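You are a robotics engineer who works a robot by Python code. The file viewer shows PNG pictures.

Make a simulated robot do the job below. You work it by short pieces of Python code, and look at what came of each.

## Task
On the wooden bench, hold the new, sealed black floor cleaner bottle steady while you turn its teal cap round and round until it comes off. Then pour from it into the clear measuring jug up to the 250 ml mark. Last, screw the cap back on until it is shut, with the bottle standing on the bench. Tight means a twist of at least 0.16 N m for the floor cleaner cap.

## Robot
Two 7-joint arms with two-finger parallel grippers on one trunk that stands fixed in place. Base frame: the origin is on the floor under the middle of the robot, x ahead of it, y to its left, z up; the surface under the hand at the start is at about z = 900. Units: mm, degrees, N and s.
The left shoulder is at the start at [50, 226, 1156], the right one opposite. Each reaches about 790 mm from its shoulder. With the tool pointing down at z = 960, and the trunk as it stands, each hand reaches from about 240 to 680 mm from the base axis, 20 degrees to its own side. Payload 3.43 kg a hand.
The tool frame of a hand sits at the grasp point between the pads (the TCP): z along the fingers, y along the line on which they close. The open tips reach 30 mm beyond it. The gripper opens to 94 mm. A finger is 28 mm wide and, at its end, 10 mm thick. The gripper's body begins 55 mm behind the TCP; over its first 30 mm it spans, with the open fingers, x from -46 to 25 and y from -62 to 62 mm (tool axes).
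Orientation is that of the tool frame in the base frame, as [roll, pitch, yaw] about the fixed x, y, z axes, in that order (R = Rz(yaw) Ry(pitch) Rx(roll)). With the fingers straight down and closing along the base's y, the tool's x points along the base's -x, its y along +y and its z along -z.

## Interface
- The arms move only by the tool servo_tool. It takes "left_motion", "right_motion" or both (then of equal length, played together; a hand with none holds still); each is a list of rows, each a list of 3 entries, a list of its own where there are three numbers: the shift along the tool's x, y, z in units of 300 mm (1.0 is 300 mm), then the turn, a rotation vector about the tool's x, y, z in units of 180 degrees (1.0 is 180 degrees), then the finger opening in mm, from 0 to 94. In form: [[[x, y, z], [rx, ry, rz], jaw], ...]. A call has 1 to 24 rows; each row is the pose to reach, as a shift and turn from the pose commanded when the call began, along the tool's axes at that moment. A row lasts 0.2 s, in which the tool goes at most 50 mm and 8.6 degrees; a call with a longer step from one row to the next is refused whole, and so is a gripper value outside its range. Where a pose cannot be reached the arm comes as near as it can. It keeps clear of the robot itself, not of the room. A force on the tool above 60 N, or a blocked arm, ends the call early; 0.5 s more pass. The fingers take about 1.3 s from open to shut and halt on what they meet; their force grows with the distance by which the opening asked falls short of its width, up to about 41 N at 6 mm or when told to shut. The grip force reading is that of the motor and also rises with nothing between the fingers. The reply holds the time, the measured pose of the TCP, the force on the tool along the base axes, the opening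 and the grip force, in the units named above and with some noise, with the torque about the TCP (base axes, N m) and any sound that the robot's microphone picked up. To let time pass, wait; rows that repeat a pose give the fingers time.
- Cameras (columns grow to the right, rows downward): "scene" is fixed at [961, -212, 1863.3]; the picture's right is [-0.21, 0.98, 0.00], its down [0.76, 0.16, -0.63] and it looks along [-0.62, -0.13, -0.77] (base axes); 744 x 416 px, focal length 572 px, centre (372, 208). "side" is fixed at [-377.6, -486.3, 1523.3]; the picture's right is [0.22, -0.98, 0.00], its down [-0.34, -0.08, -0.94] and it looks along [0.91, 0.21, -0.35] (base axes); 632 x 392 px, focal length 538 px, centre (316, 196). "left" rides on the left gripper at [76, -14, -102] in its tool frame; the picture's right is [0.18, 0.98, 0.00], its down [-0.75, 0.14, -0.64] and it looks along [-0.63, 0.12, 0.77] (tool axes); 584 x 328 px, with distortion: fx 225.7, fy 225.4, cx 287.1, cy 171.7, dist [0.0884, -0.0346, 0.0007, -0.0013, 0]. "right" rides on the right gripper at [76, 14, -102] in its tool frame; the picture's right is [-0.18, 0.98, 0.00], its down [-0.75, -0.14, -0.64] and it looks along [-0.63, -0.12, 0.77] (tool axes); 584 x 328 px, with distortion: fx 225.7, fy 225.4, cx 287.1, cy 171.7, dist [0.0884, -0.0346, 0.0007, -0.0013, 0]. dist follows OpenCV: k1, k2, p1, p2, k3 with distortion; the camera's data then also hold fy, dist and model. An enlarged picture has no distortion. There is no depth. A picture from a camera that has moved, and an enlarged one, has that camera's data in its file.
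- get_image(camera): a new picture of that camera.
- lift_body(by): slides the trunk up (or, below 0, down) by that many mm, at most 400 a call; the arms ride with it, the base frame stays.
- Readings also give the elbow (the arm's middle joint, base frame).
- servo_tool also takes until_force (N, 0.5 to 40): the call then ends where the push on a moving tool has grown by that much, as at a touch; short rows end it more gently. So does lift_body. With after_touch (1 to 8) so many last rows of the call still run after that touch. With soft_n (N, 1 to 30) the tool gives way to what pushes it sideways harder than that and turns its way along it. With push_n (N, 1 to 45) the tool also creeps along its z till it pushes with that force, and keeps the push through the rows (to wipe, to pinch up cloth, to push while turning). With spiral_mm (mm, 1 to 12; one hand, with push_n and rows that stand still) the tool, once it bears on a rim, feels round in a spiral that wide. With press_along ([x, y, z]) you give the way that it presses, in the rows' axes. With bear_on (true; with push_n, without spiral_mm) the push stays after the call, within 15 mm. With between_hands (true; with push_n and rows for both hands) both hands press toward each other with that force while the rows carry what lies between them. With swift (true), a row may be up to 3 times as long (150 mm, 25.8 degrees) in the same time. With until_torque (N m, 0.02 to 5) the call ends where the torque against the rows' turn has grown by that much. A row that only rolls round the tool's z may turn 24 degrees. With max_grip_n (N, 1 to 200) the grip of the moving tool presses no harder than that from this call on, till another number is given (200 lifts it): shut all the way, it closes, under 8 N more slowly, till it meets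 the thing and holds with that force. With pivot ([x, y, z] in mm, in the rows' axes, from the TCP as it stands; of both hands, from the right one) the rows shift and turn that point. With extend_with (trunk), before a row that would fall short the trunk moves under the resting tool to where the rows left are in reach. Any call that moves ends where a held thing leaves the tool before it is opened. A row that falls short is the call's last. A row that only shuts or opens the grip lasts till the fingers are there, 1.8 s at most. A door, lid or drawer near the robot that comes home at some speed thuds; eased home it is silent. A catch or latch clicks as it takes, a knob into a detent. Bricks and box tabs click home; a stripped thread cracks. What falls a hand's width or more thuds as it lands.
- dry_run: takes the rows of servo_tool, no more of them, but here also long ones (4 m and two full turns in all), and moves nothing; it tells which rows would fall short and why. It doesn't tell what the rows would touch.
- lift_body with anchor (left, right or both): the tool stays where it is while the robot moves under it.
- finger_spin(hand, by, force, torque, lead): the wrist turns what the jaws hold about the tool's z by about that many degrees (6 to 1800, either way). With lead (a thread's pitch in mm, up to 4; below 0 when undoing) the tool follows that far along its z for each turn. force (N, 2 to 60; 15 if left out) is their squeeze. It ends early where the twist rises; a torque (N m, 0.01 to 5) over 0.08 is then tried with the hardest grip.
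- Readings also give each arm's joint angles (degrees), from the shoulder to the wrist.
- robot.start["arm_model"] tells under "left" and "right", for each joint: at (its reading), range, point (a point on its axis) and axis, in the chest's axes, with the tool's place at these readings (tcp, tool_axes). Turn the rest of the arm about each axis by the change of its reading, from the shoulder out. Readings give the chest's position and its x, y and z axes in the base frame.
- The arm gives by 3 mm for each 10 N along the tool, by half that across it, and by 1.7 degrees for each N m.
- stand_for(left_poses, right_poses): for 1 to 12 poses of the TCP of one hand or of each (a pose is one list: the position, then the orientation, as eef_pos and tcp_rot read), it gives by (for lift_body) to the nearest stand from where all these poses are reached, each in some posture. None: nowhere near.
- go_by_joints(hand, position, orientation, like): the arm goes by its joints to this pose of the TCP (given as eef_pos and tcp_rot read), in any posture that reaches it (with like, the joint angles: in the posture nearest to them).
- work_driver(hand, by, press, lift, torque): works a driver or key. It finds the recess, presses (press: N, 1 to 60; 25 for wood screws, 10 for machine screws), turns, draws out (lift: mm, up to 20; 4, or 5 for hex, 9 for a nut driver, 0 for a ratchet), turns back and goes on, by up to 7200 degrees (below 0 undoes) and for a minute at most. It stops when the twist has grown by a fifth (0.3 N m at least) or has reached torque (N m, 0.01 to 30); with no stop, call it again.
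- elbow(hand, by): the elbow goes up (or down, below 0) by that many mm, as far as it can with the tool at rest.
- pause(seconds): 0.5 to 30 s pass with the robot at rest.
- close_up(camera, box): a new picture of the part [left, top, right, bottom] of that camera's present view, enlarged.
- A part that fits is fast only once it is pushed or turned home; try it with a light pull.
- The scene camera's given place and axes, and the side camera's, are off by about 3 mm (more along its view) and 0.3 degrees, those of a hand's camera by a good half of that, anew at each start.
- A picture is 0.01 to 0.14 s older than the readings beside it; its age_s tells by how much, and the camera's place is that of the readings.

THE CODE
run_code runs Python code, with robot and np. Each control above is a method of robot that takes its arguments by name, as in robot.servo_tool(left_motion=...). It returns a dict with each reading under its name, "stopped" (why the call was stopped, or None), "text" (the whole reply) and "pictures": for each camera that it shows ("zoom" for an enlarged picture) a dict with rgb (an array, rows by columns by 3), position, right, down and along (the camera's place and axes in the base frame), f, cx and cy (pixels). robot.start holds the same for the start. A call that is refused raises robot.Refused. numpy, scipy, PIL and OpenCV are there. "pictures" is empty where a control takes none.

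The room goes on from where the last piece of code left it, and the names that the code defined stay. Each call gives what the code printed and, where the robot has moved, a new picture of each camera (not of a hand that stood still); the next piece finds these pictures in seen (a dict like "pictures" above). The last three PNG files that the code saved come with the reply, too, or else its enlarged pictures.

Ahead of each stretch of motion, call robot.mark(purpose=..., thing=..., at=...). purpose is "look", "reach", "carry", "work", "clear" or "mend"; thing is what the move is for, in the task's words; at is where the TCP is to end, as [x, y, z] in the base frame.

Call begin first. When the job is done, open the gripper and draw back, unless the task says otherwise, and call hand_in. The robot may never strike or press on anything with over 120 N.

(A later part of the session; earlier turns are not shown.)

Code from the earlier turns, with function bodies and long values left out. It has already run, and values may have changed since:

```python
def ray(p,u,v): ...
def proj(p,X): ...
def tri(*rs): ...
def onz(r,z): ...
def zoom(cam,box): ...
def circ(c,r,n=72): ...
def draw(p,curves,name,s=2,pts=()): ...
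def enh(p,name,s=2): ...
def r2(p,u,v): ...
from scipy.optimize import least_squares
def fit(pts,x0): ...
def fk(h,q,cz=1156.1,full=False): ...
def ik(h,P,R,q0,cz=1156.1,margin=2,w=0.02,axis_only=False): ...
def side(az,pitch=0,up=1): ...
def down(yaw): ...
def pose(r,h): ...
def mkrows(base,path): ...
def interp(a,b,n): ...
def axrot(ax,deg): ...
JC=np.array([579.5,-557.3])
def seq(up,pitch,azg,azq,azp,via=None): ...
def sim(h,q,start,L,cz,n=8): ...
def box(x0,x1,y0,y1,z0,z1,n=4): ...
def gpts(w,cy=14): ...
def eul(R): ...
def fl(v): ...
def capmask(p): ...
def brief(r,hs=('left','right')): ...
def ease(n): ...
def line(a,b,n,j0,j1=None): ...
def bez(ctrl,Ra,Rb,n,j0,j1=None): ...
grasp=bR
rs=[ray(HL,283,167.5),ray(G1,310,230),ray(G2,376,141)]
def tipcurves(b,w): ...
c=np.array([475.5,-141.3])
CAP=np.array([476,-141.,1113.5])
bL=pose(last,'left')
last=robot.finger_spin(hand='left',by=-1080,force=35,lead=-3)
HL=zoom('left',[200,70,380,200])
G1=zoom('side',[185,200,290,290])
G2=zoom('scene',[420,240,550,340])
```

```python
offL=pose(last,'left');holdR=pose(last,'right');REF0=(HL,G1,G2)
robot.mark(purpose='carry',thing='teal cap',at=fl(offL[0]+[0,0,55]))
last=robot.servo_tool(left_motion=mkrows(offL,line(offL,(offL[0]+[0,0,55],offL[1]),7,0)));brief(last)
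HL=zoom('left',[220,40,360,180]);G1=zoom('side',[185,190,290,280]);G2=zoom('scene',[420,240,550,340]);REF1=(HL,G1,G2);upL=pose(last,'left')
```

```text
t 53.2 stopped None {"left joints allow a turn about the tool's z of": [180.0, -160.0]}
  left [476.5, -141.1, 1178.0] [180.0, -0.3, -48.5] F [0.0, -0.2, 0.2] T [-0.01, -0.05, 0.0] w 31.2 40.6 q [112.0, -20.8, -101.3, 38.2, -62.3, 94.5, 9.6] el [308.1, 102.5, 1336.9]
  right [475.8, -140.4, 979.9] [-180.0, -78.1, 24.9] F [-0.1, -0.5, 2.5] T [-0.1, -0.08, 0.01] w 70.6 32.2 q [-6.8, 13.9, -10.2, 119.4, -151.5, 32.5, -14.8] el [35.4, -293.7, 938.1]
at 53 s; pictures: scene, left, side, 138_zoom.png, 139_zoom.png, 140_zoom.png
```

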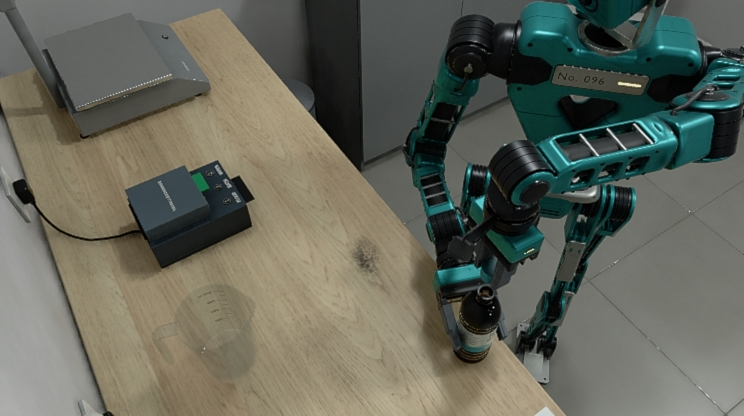

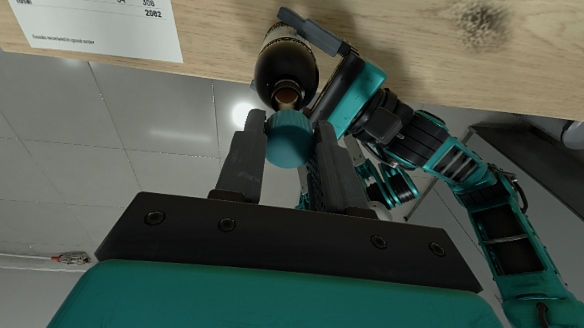

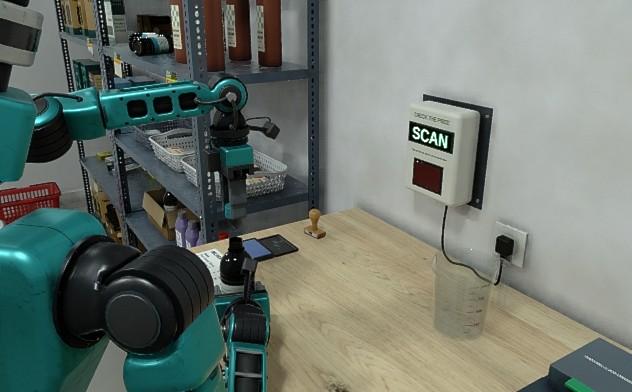

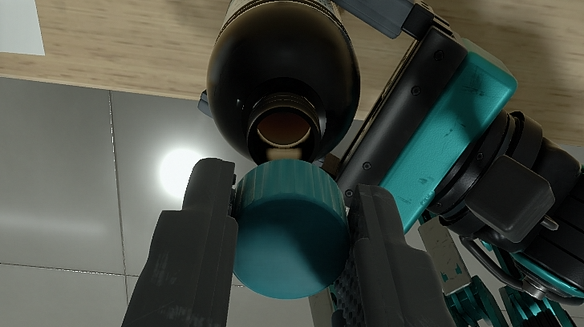

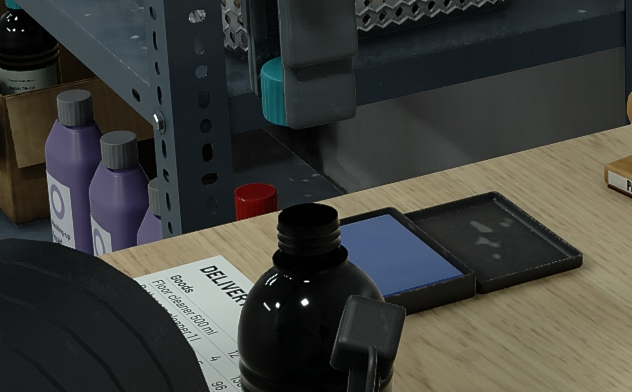

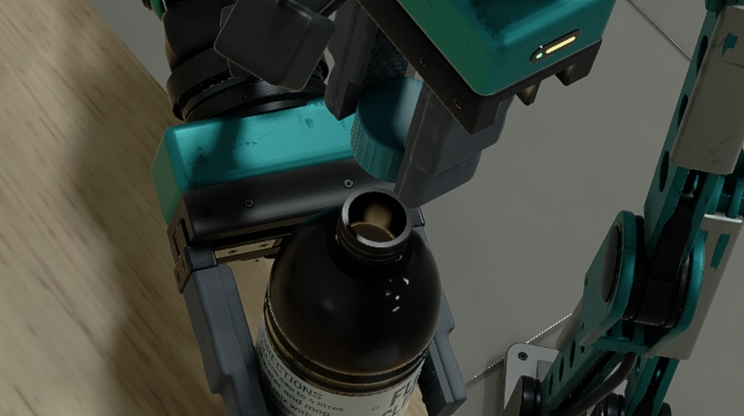

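```python
print(tri(ray(G1,308,215),ray(G2,375,218)),onz(ray(G1,308,215),1098.5),onz(ray(G2,375,218),1098.5))
pz=np.array([0,4,10,135,143,150,157,164,170,175,178,180,198.5]);prr=np.array([28,32,34,34,33.6,32.5,30.5,27.3,23,18,14,12.5,12.5])
c=np.array([474.3,-140.5])
draw(G1,[circ([*c,900+z],r) for z,r in zip(pz[3:],prr[3:])],'A.png')
g=np.mgrid[-34:34.01:1,-34:34.01:1,1.5:198.5:1].reshape(3,-1).T
rin=np.interp(g[:,2],pz,prr)-np.where(g[:,2]>178,1.7,0.7)
vox=g[np.hypot(g[:,0],g[:,1])<rin];print('cap',len(vox)/1000)
def kept(th,head=0):
    t=np.radians(th);h=vox[:,2]*np.cos(t)-vox[:,0]*np.sin(t);return (h<198.5*np.cos(t)-10.8*np.sin(t)+head).sum()/1000
print([(t,round(kept(t)),round(kept(t,3))) for t in (30,40,45,50,55,60,65,70,72,74,76,78,80,82,84,86,88,90)])
# bottle frame relative to the tool
Rb=grasp[1].T; tb=grasp[1].T@(np.array([457.5,-440.1,900])-grasp[0])
AZP=0
ap=np.array([np.cos(np.radians(AZP)),np.sin(np.radians(AZP)),0]);lp=np.cross([0,0,1],ap)
Rup=axrot([0,0,1],AZP-9.7)@grasp[1]
lip_t=tb+Rup.T@(np.array([0,0,198.5])-12*lp)
def pourpose(th,d,z):
    R=axrot(ap,th)@Rup;return np.r_[JC,z]+lp*d-R@lip_t,R
JC=np.array([578.5,-558.5])
aa=np.radians(np.arange(0,360,3));rr=60.5+11*np.exp(-((np.degrees(aa)-118)/14)**2)
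jug=np.vstack([np.c_[JC[0]+r_*np.cos(aa),JC[1]+r_*np.sin(aa),0*aa+z] for z,r_ in [(1049,rr)]+[(z,50+(z-900)/14) for z in range(900,1045,6)]])
bot_t=np.vstack([circ([0,0,z],np.interp(z,pz,prr),36) for z in np.arange(0,199,2.)])@Rb.T+tb
from scipy.spatial import cKDTree
JT=cKDTree(jug);GP=gpts(70)
def clear(P,R): return round(JT.query(P+bot_t@R.T)[0].min()),round(JT.query(P+GP@R.T)[0].min()),round((P+bot_t@R.T)[:,2].min())
for th,d,z in ((0,110,1130),(20,70,1130),(35,45,1125),(45,34,1118),(55,30,1110),(65,30,1098),(75,30,1088),(82,30,1082),(90,30,1078)):
    P,R=pourpose(th,d,z);print(th,P,clear(P,R))
```

```text
(array([ 476.4, -138. , 1096.7]), [0.8, 0.8]) [ 472.5 -140.4 1098.5] [ 477.3 -137.4 1098.5]
cap 581.121
[(30, 579, 580), (40, 578, 579), (45, 577, 579), (50, 572, 577), (55, 565, 571), (60, 553, 562), (65, 536, 548), (70, 510, 526), (72, 496, 514), (74, 477, 498), (76, 453, 478), (78, 422, 451), (80, 384, 415), (82, 342, 375), (84, 298, 332), (86, 254, 288), (88, 210, 244), (90, 170, 204)]
0 [ 579.9 -436.4 1011.5] (27, 8, 932)
20 [ 579.9 -436.6 1022.8] (14, 10, 938)
35 [ 579.9 -435.7 1034.8] (9, 11, 953)
45 [ 579.9 -432.2 1042.7] (8, 15, 966)
55 [ 579.9 -424.5 1051.9] (11, 25, 982)
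65 [ 579.9 -416.  1058.8] (11, 28, 998)
75 [ 579.9 -410.9 1069. ] (11, 20, 1018)
82 [ 579.9 -409.5 1077.5] (12, 16, 1034)
90 [ 579.9 -410.  1090.1] (14, 15, 1056)
at 53 s; pictures: A.png
```

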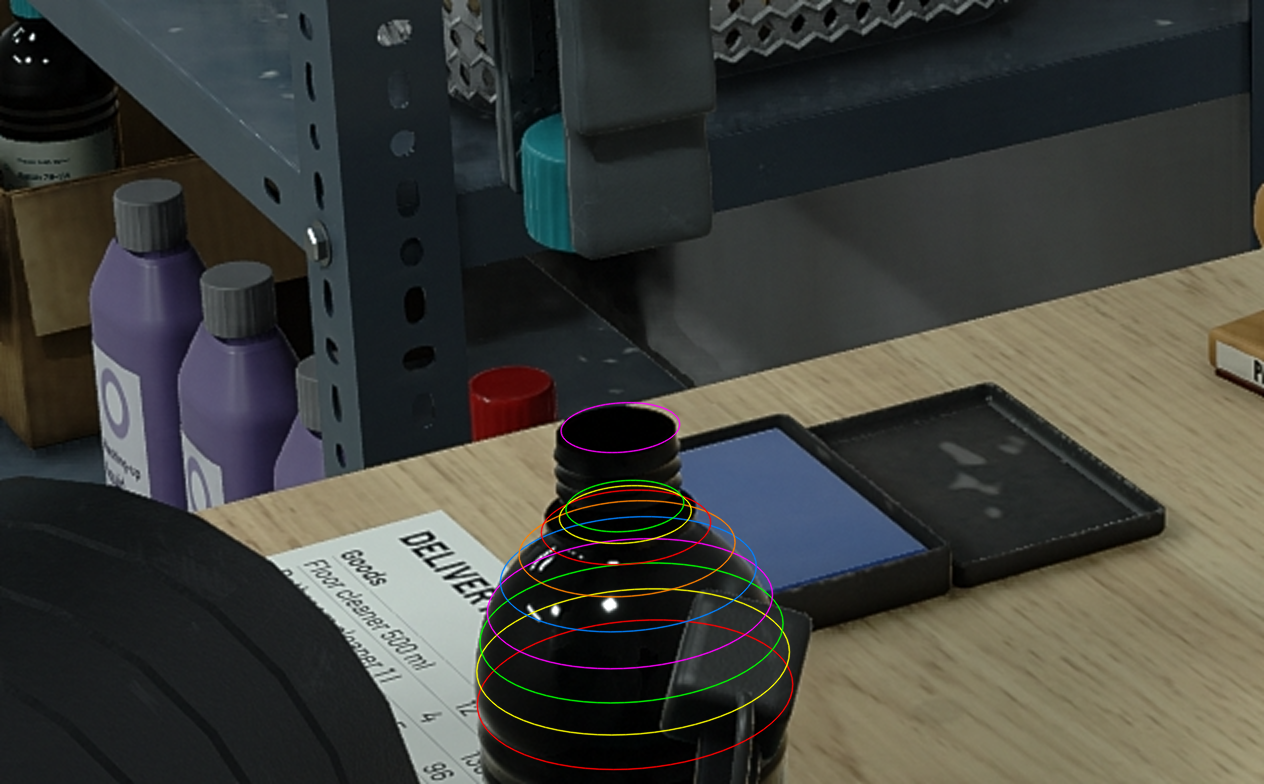

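```python
TH=[0,20,35,45,55,65,75,82,90,100];DD=[120,80,50,36,30,28,28,28,28,28];ZZ=[1135,1135,1132,1126,1116,1104,1093,1086,1081,1078]
def pp(th): return pourpose(th,np.interp(th,TH,DD),np.interp(th,TH,ZZ))
bR=pose(last,'right');Pe,Re=pp(45);n=22
pos=bez([bR[0],bR[0]+[0,0,45],[570,-330,1025],Pe],bR[1],Rup,n,0)
s=np.clip((np.arange(1,n+1)-8)/(n-8),0,1);s=s*s*(3-2*s)
path=[(P,axrot(ap,45*t)@R,0) for (P,R,_),t in zip(pos,s)]
print([(fl(P),clear(P,R)) for P,R,_ in path[::3]])
d=robot.dry_run(right_motion=mkrows(bR,path[1::2]+[(*pp(t),0) for t in (60,75,90,98,60,45)]));print(d['text'])
if d['text'].startswith('every') and min(min(clear(P,R)[:2]) for P,R,_ in path)>=12:
    robot.mark(purpose='carry',thing='floor cleaner bottle',at=fl(Pe))
    last=robot.servo_tool(right_motion=mkrows(bR,path));brief(last,['right']);cmdR=(Pe,Re);print(Pe,eul(Re))
    G1=zoom('side',[330,215,520,355]);G2=zoom('scene',[140,250,360,400])
```

```text
[([475.8, -140.4, 980.7], (327, 290, 901)), ([477.8, -144.5, 990.7], (322, 288, 911)), ([489.5, -169.1, 1005.5], (296, 265, 925)), ([514.2, -224.1, 1018.8], (237, 207, 938)), ([544.0, -298.3, 1029.4], (152, 128, 945)), ([567.2, -368.1, 1038.8], (74, 57, 955)), ([577.8, -414.3, 1047.0], (29, 22, 968)), ([579.9, -430.2, 1050.7], (15, 16, 974))]
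every row is in reach
t 57.9 stopped None {"right joints allow a turn about the tool's z of": [220.0, -270.0]}
  right [580.5, -431.3, 1049.6] [-102.3, -43.6, -73.0] F [0.8, 0.5, -4.7] T [-0.04, 0.02, 0.02] w 70.2 32.4 q [14.6, 24.8, 20.8, 92.0, -118.2, 43.1, 6.5] el [134.9, -360.6, 975.7]
[ 579.9 -430.2 1050.7] [-101.85146191775692, -43.78185389858135, -73.12187112221731]
at 58 s; pictures: scene, right, side, 144_zoom.png, 145_zoom.png
```

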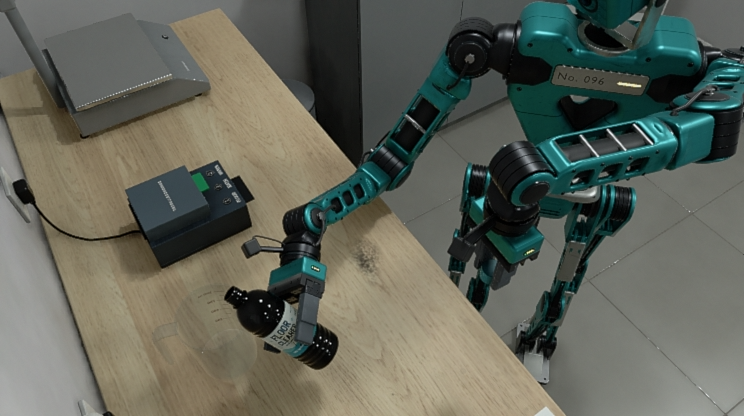

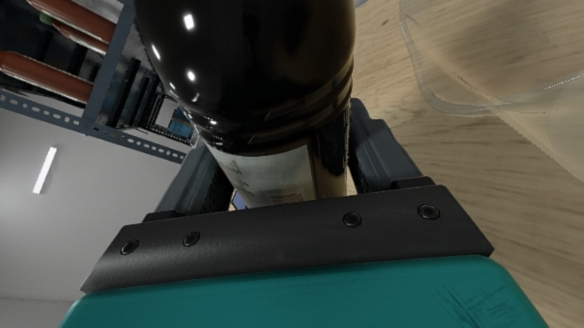

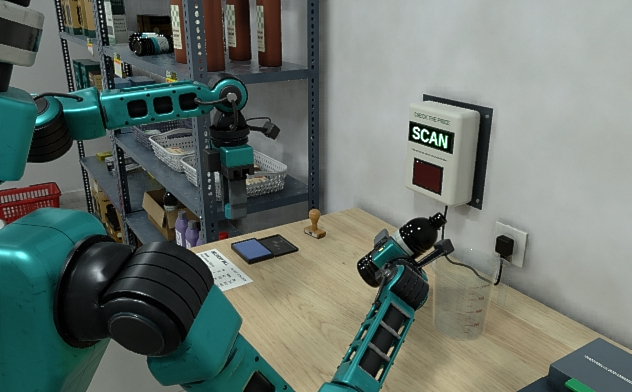

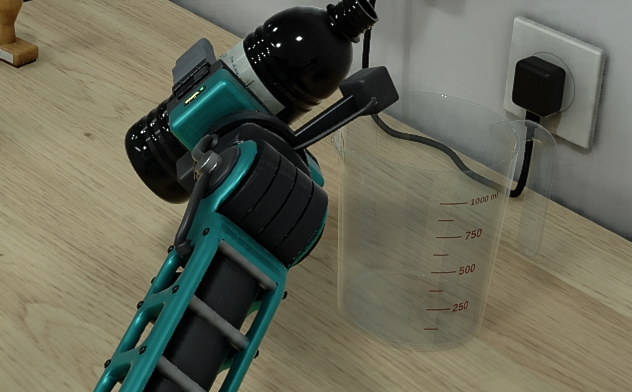

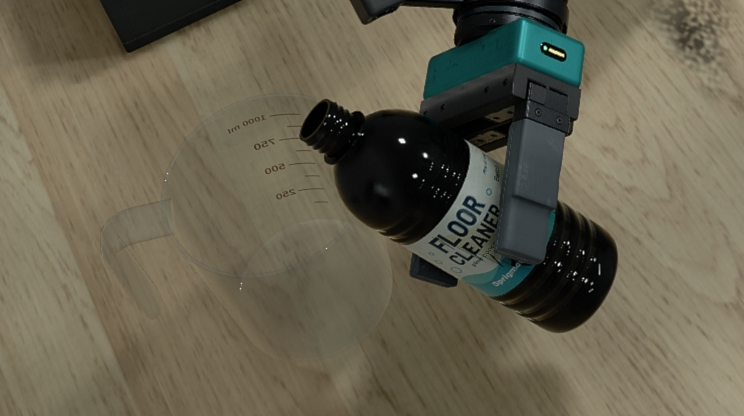

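```python
theta=45
def tilt(th,n,hold=0):
    global theta,cmdR,last
    path=[(*pp(theta+(th-theta)*t),0) for t in ease(n)];path+=[path[-1]]*hold
    last=robot.servo_tool(right_motion=mkrows(cmdR,path));cmdR=path[-1][:2];theta=th;brief(last,['right'])
    R=pose(last,'right')[1];print('  tilt',np.degrees(np.arccos((R@Rb)[2,2])).round(2))
robot.mark(purpose='work',thing='floor cleaner bottle',at=fl(pp(86)[0]))
tilt(73,13,3)
G1=zoom('side',[380,225,520,350]);G2=zoom('scene',[140,260,340,400])
```

```text
t 61.2 stopped None {"right joints allow a turn about the tool's z of": [190.0, -290.0]}
  right [580.6, -414.5, 1070.5] [-93.9, -16.9, -77.3] F [-0.4, 0.8, -4.0] T [0.01, 0.05, -0.02] w 70.2 32.7 q [17.0, 19.2, 24.9, 93.1, -114.5, 46.6, 25.8] el [153.2, -333.1, 968.8]
  tilt 72.71
at 61 s; pictures: scene, right, side, 148_zoom.png, 149_zoom.png
```

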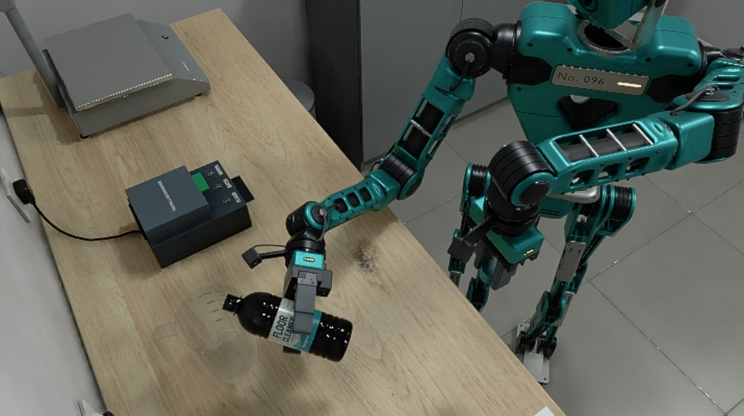

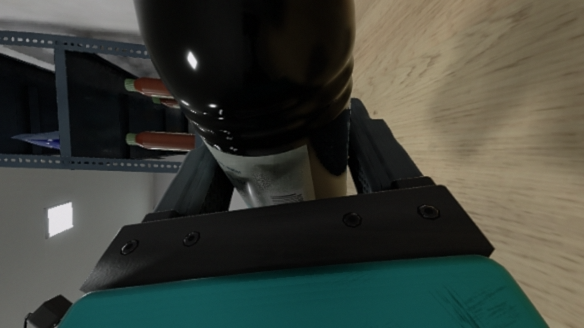

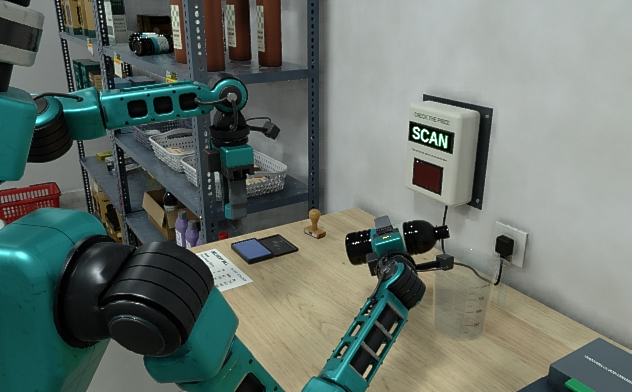

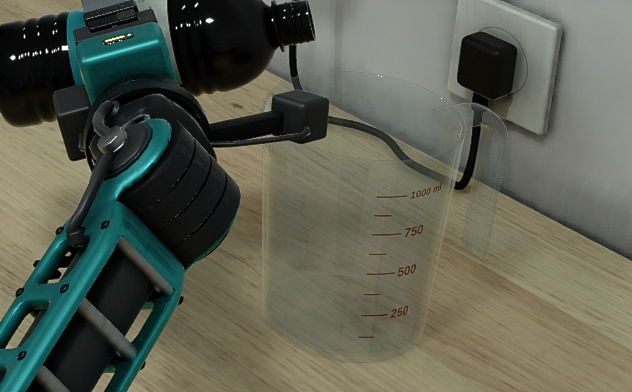

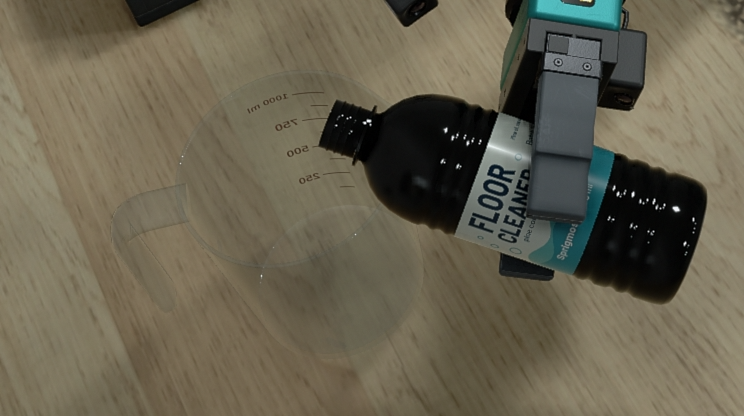

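```python
tilt(81,12,4)
G1=zoom('side',[380,225,520,350]);G2=zoom('scene',[140,260,340,400])
```

```text
t 64.5 stopped None {"right joints allow a turn about the tool's z of": [190.0, -300.0]}
  right [581.1, -410.6, 1078.0] [-92.2, -9.0, -77.4] F [-0.9, 0.7, -4.9] T [0.0, -0.02, -0.06] w 70.2 31.9 q [17.9, 17.9, 26.0, 93.6, -113.9, 47.6, 32.2] el [155.8, -327.8, 964.8]
  tilt 80.78
at 65 s; pictures: scene, right, side, 152_zoom.png, 153_zoom.png
```

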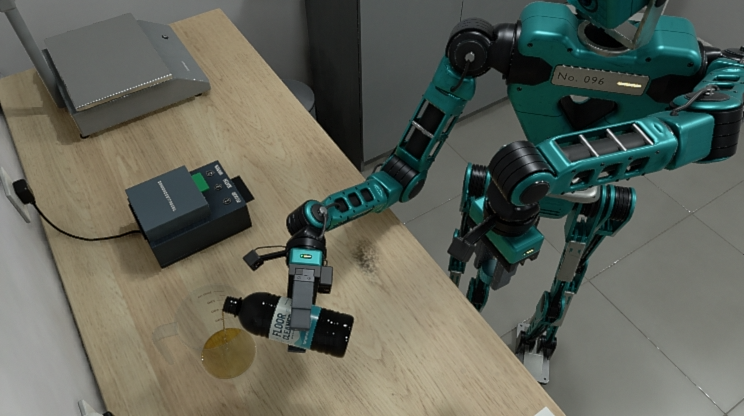

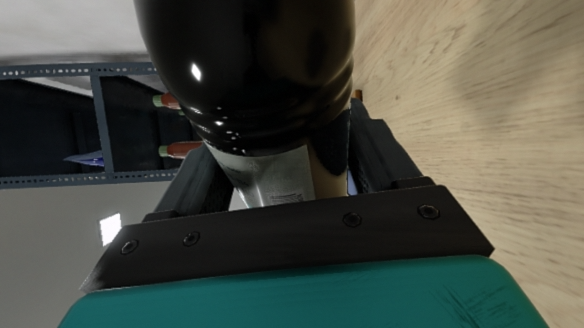

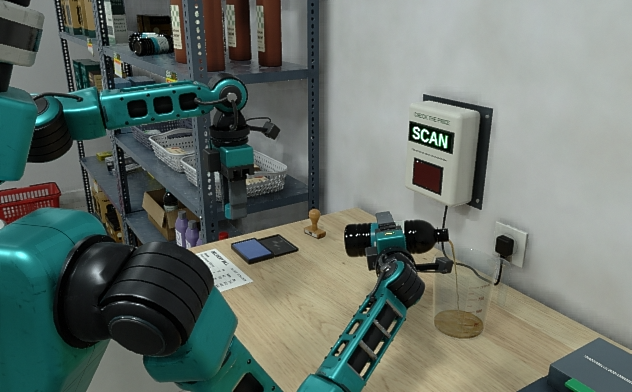

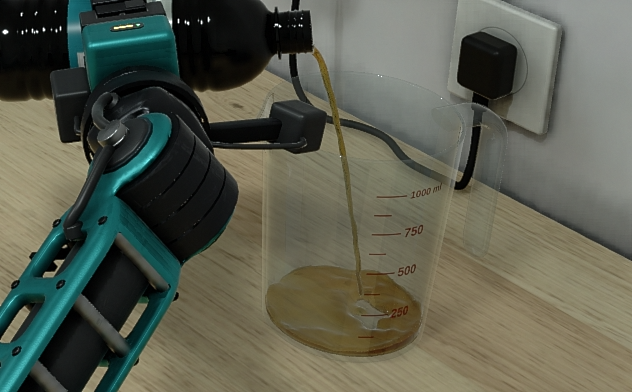

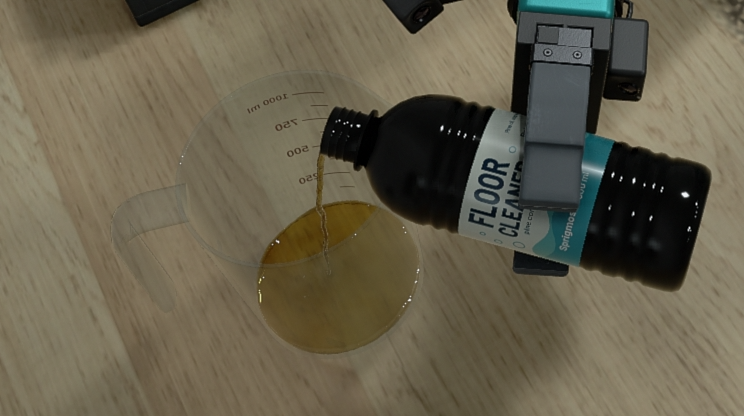

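```python
tilt(84,10,5)
def look():
    a=robot.close_up(camera='scene',box=[160,280,284,350]);b=robot.close_up(camera='side',box=[410,280,515,345]);print(a.get('clock'),b.get('clock'))
    return a['pictures']['zoom'],b['pictures']['zoom']
G2,G1=look()
```

```text
t 70.1 stopped None {"right joints allow a turn about the tool's z of": [180.0, -300.0]}
  right [580.4, -411.8, 1081.9] [-91.5, -5.8, -77.6] F [0.8, 0.2, -3.0] T [-0.01, 0.03, 0.0] w 70.2 31.4 q [18.4, 17.4, 26.6, 93.7, -113.6, 47.9, 34.8] el [156.7, -323.2, 968.8]
  tilt 84.06
None None
at 70 s; pictures: scene, right, side, 156_zoom.png, 157_zoom.png
```

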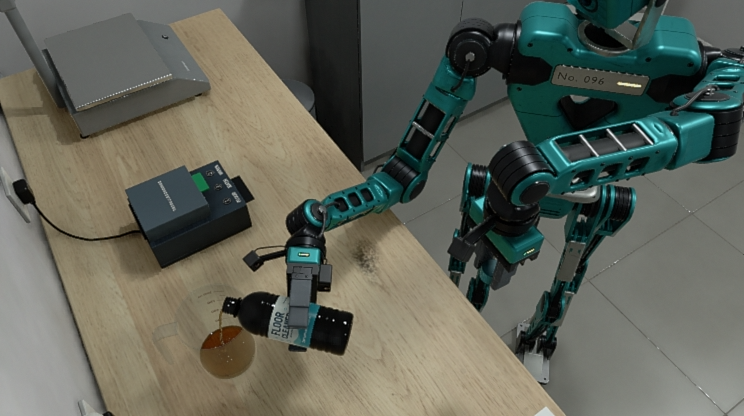

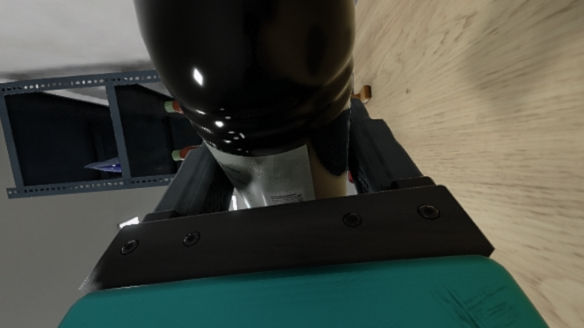

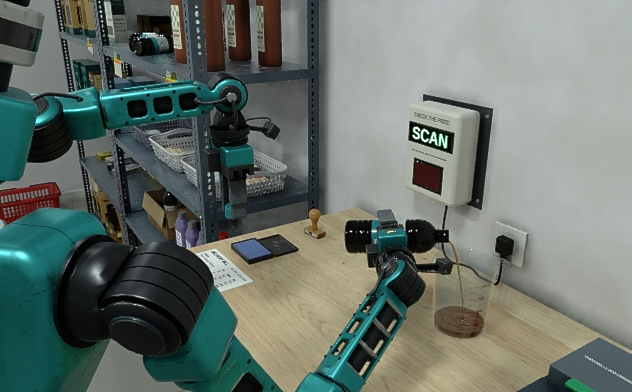

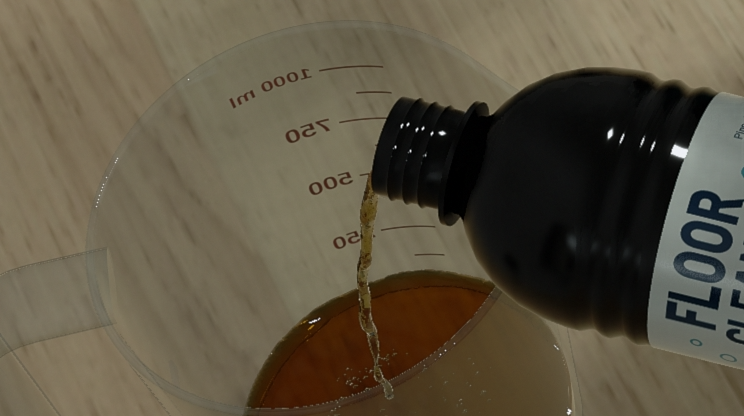

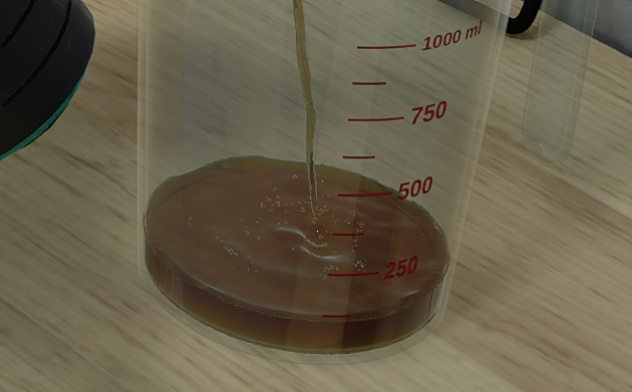

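```python
M250=np.array([526.5,-566.6,939.05]);M125=np.array([527.4,-566.5,923.0]);M500=np.array([524.6,-566.8,969.2])
def align(p,obs):
    e=np.array(obs)-proj(p,np.array([M250,M125]));q=dict(p);q['cx']=p['cx']+e[:,0].mean();q['cy']=p['cy']+e[:,1].mean();print(e);return q
S2=align(G2,[(436,227),(445,255)]);S1=align(G1,[(327,274),(321,316)])
pts=[(S1,q) for q in [(250,157),(200,168),(160,190),(144,226),(170,270),(230,303),(335,321),(400,310),(450,258),(420,207),(350,172)]]+[(S2,q) for q in [(425,270),(470,276),(370,279),(320,305),(275,349),(248,400)]]
f=lambda x:[np.linalg.norm(onz(ray(p,*q),x[2])[:2]-x[:2])-x[3] for p,q in pts]
r=least_squares(f,[579,-557,920,50]);print(r.x,r.fun);LC=r.x
def edges(p1,p2):
    out=[]
    for p,Sx,xs,y0,y1 in ((p1,S1,range(225,275,5),70,175),(p2,S2,range(447,463,4),222,290)):
        zs=[]
        for x in xs:
            col=p['rgb'][y0:y1,x-2:x+3,2].astype(float).mean(1);bg=np.median(col[:6])
            i=np.argmax(col<bg*0.68);y=y0+i-0.5
            rr_=ray(Sx,x,y);zz=np.arange(905,960,.1)
            X=rr_[0]+rr_[1]*((zz-rr_[0][2])/rr_[1][2])[:,None]
            zs.append(zz[np.argmin(abs(np.linalg.norm(X[:,:2]-LC[:2],axis=1)-(LC[3]+(zz-LC[2])*0.066)))])
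        out.append(np.median(zs))
    return np.array(out)
ml=lambda z:np.interp(z,[906.2,923,939.05,969.2],[0,125,250,500])
z=edges(G1,G2);print(z,ml(z))
G2,G1=look();z=edges(G1,G2);print(z,ml(z))
```

```text
[[10.4  3.1]
 [10.2  3.2]]
[[ 1.3 -1.8]
 [ 0.6 -1.6]]
[ 578.3 -560.2  918.6   48.3] [ 0.1 -1.2 -0.4  1.   1.3  0.1 -0.9 -1.   0.5  0.8 -0.4 -0.1 -0.6  0.4  0.3  0.1  0.2]
[918.7 947.8] [ 92.6 322.1]
None None
[919.4 947.8] [ 98.2 322.1]
at 73 s; pictures: 159_zoom.png, 160_zoom.png
```

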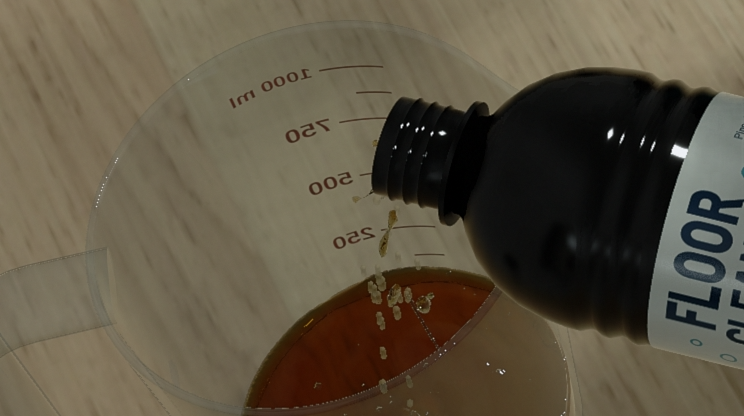

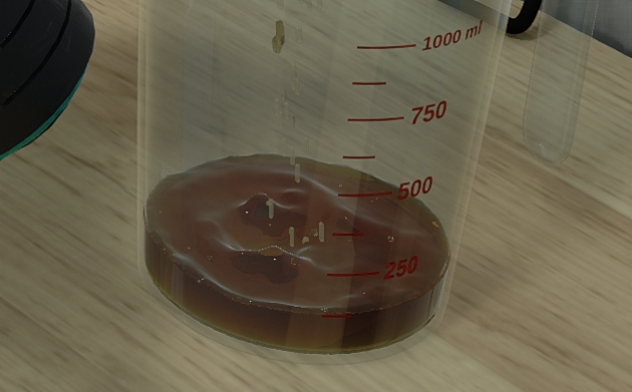

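```python
tilt(88.5,14,8)
G2,G1=look();z=edges(G1,G2);print(z,ml(z))
```

```text
t 79.4 stopped None {"right joints allow a turn about the tool's z of": [180.0, -310.0]}
  right [581.9, -412.4, 1090.0] [-90.6, -1.3, -77.6] F [-0.1, -0.2, -2.0] T [-0.02, 0.02, -0.01] w 70.1 31.1 q [19.6, 16.3, 28.0, 93.8, -113.9, 49.5, 38.4] el [163.2, -320.5, 968.5]
  tilt 88.65
None None
[929.8 938.8] [178.  248.1]
at 80 s; pictures: scene, right, side, 162_zoom.png, 163_zoom.png
```

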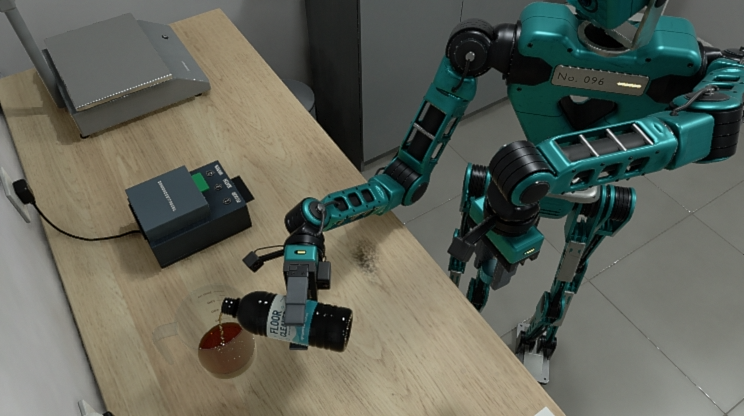

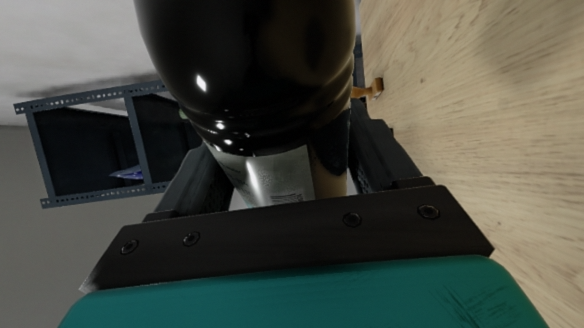

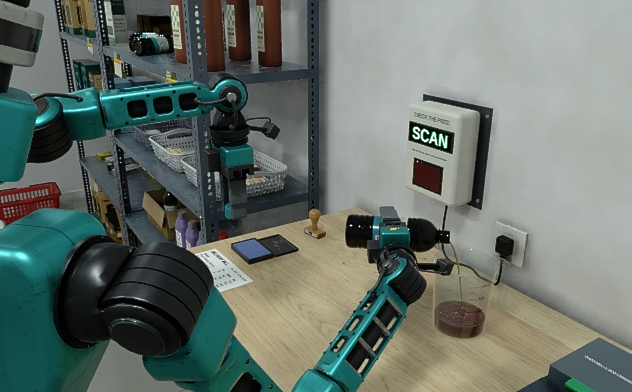

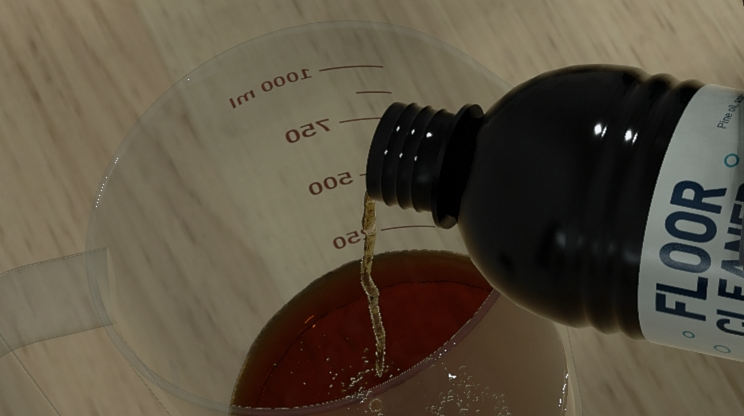

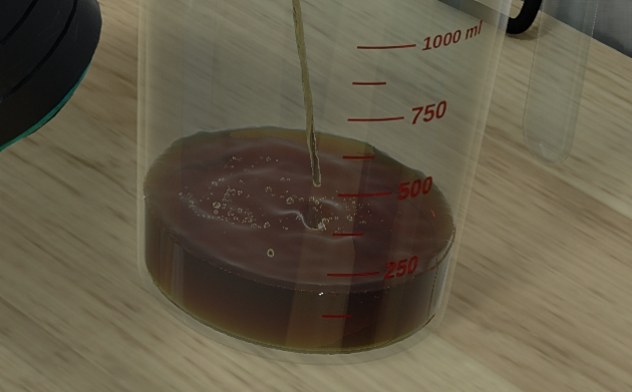

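```python
G2,G1=look();v=ml(edges(G1,G2))[0];print(v)
dth=float(np.clip((238-v)/22,0,1.7));print(dth)
if dth>0.3: tilt(88.5+dth,6,12)
G2,G1=look();z=edges(G1,G2);print(z,ml(z))
```

```text
None None
162.77258566982206
1.7
t 85.8 stopped None {"right joints allow a turn about the tool's z of": [180.0, -310.0]}
  right [581.1, -411.6, 1091.8] [-90.4, 0.0, -77.8] F [-0.7, -0.8, -2.0] T [0.0, -0.02, -0.03] w 70.1 31.6 q [19.8, 16.1, 28.2, 94.1, -114.0, 49.7, 39.8] el [166.3, -317.1, 968.0]
  tilt 89.96
None None
[936.  947.2] [225.9 317.6]
at 86 s; pictures: scene, right, side, 166_zoom.png, 168_zoom.png, 169_zoom.png
```

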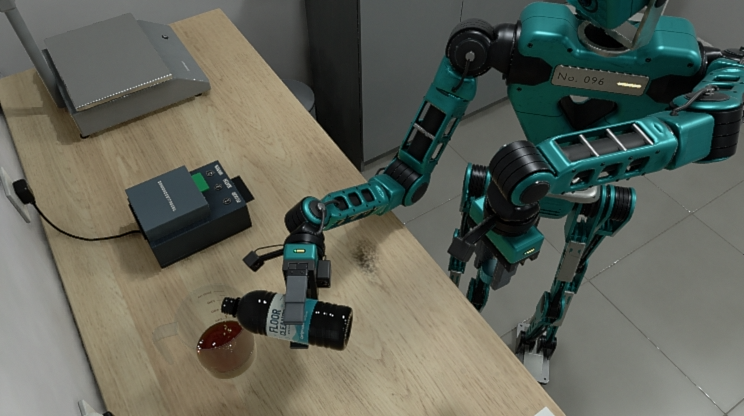

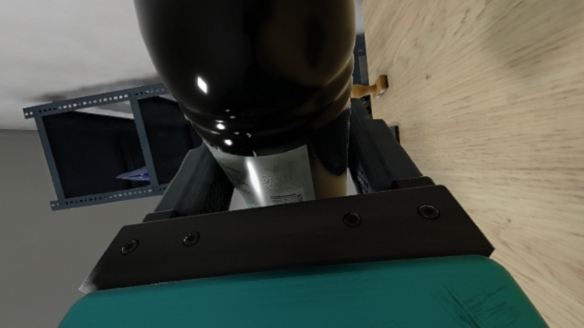

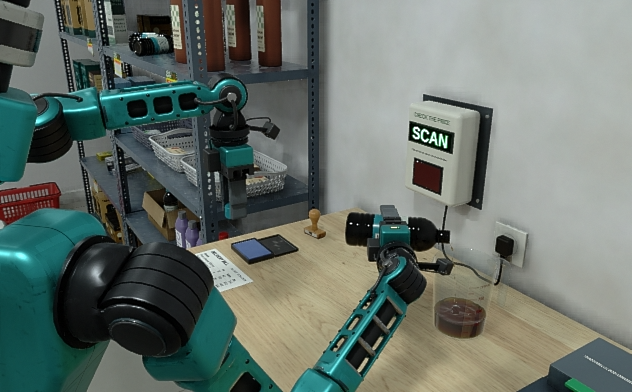

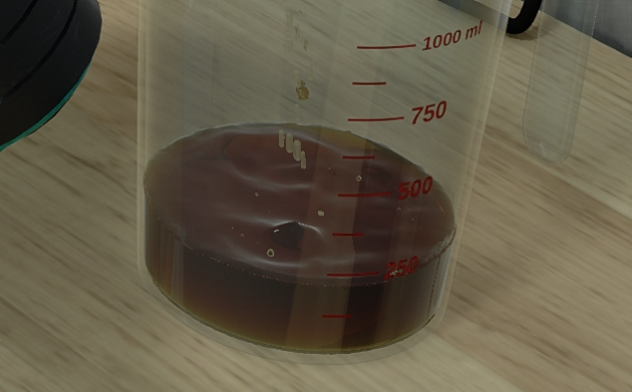

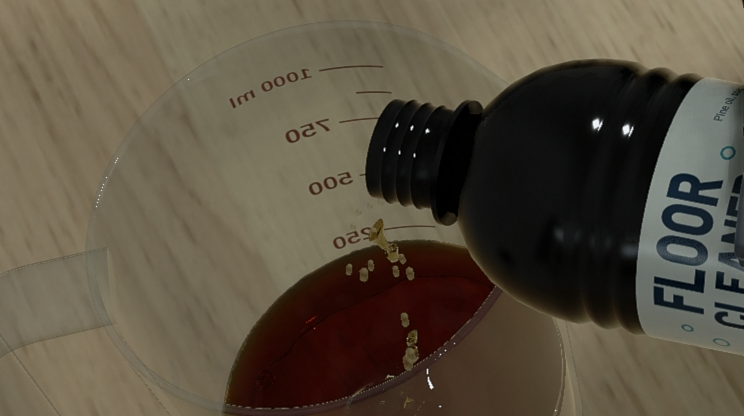

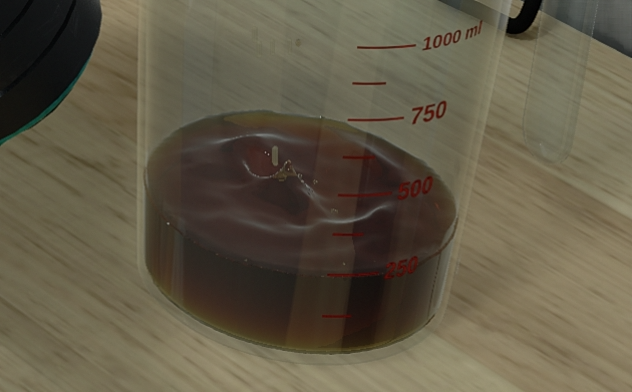

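```python
tilt(theta+0.95,4,12)
G2,G1=look();z=edges(G1,G2);print(z,ml(z))
def overlay():
    for p,Sx,nm in ((G1,S1,'A.png'),(G2,S2,'B.png')):
        q=dict(Sx);q['rgb']=p['rgb'];draw(q,[],nm,pts=circ([*LC[:2],939.05],LC[3]+20.4*0.066,25))
overlay()
```

```text
t 91.5 stopped None {"right joints allow a turn about the tool's z of": [180.0, -310.0]}
  right [580.4, -413.2, 1092.1] [-90.0, 0.8, -77.7] F [-0.3, 0.0, -2.4] T [0.01, -0.02, 0.0] w 70.0 31.3 q [19.9, 16.0, 28.5, 94.1, -113.8, 49.8, 40.4] el [166.3, -317.1, 968.0]
  tilt 90.82
None None
[939.1 943.9] [250.  289.8]
at 92 s; pictures: scene, side, A.png, B.png
```

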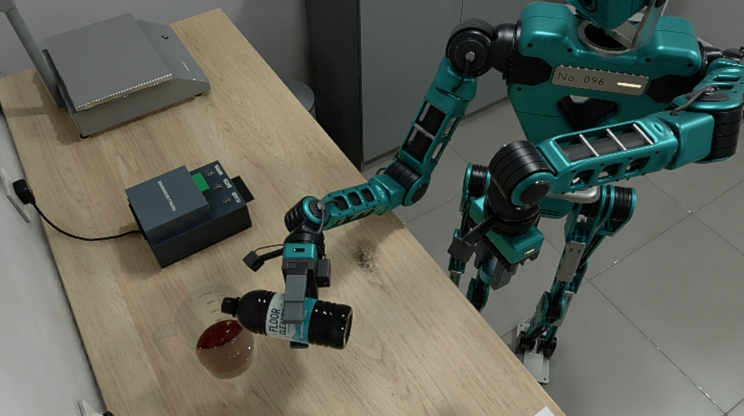

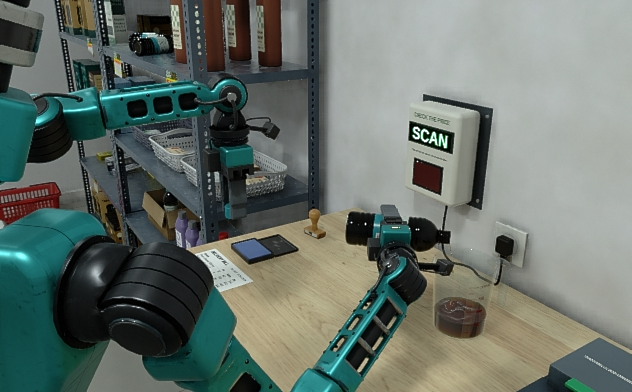

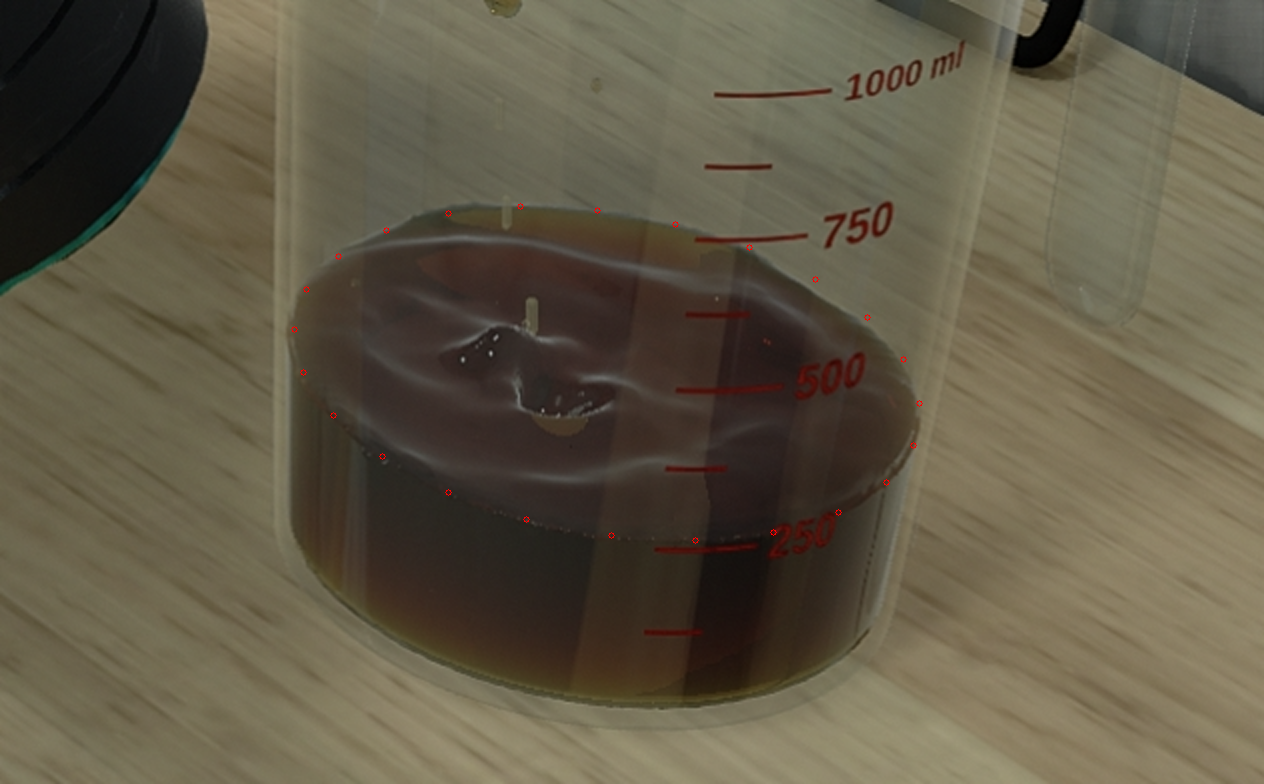

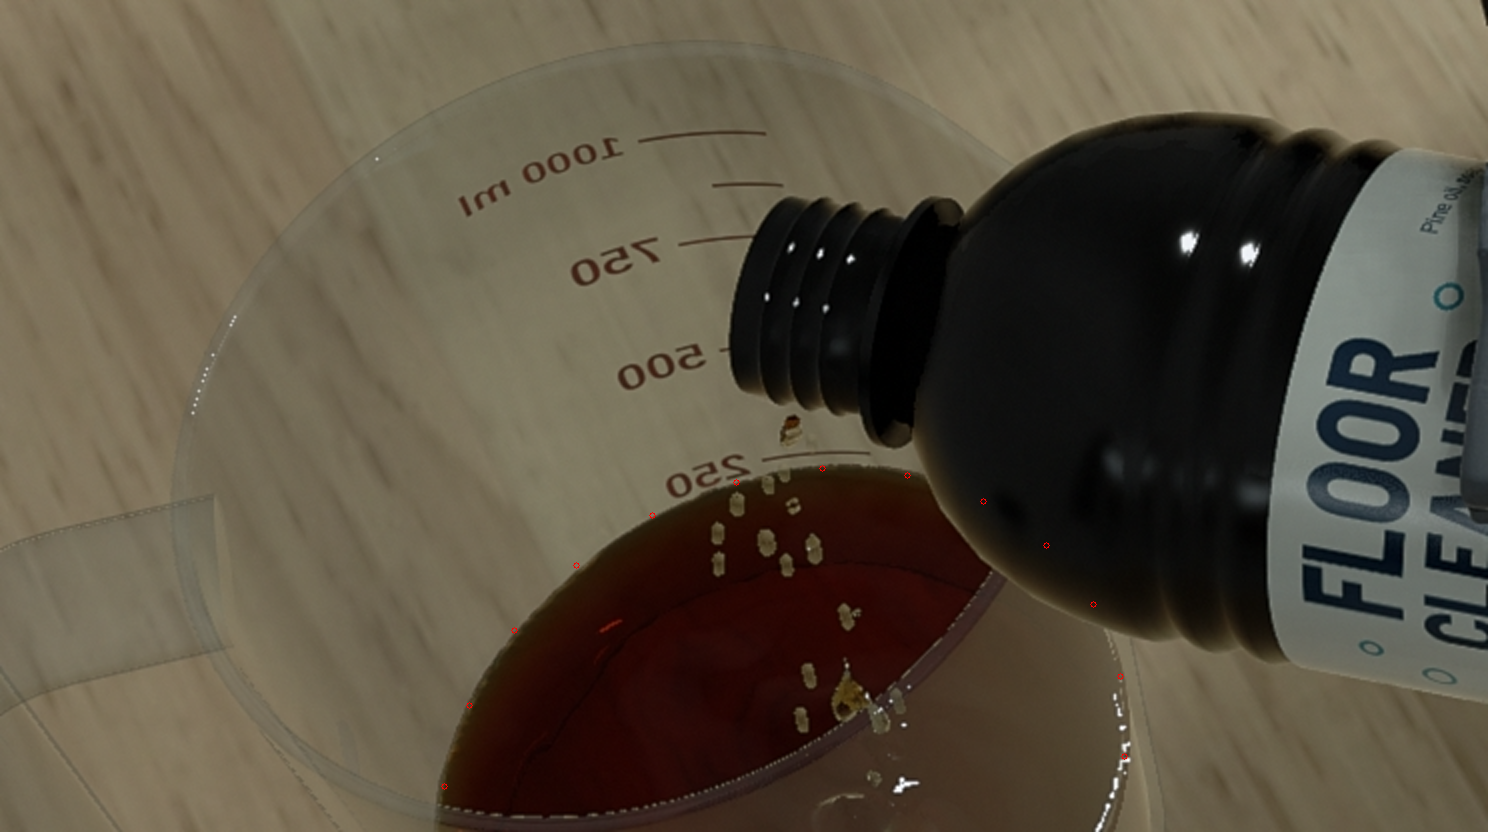

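```python
robot.mark(purpose='work',thing='floor cleaner bottle',at=fl(pp(45)[0]))
tilt(45,12)
G2,G1=look();z=edges(G1,G2);print(z,ml(z));overlay()
```

```text
t 94.7 stopped None {"right joints allow a turn about the tool's z of": [220.0, -270.0]}
  right [580.3, -429.7, 1049.3] [-102.2, -44.0, -72.7] F [-0.1, -0.5, -2.5] T [-0.06, -0.02, -0.01] w 70.0 30.6 q [14.5, 25.5, 20.1, 91.9, -117.6, 42.5, 6.5] el [136.7, -362.7, 975.6]
  tilt 44.72
None None
[936.6 940.6] [230.9 262.9]
at 95 s; pictures: scene, right, side, A.png, B.png
```

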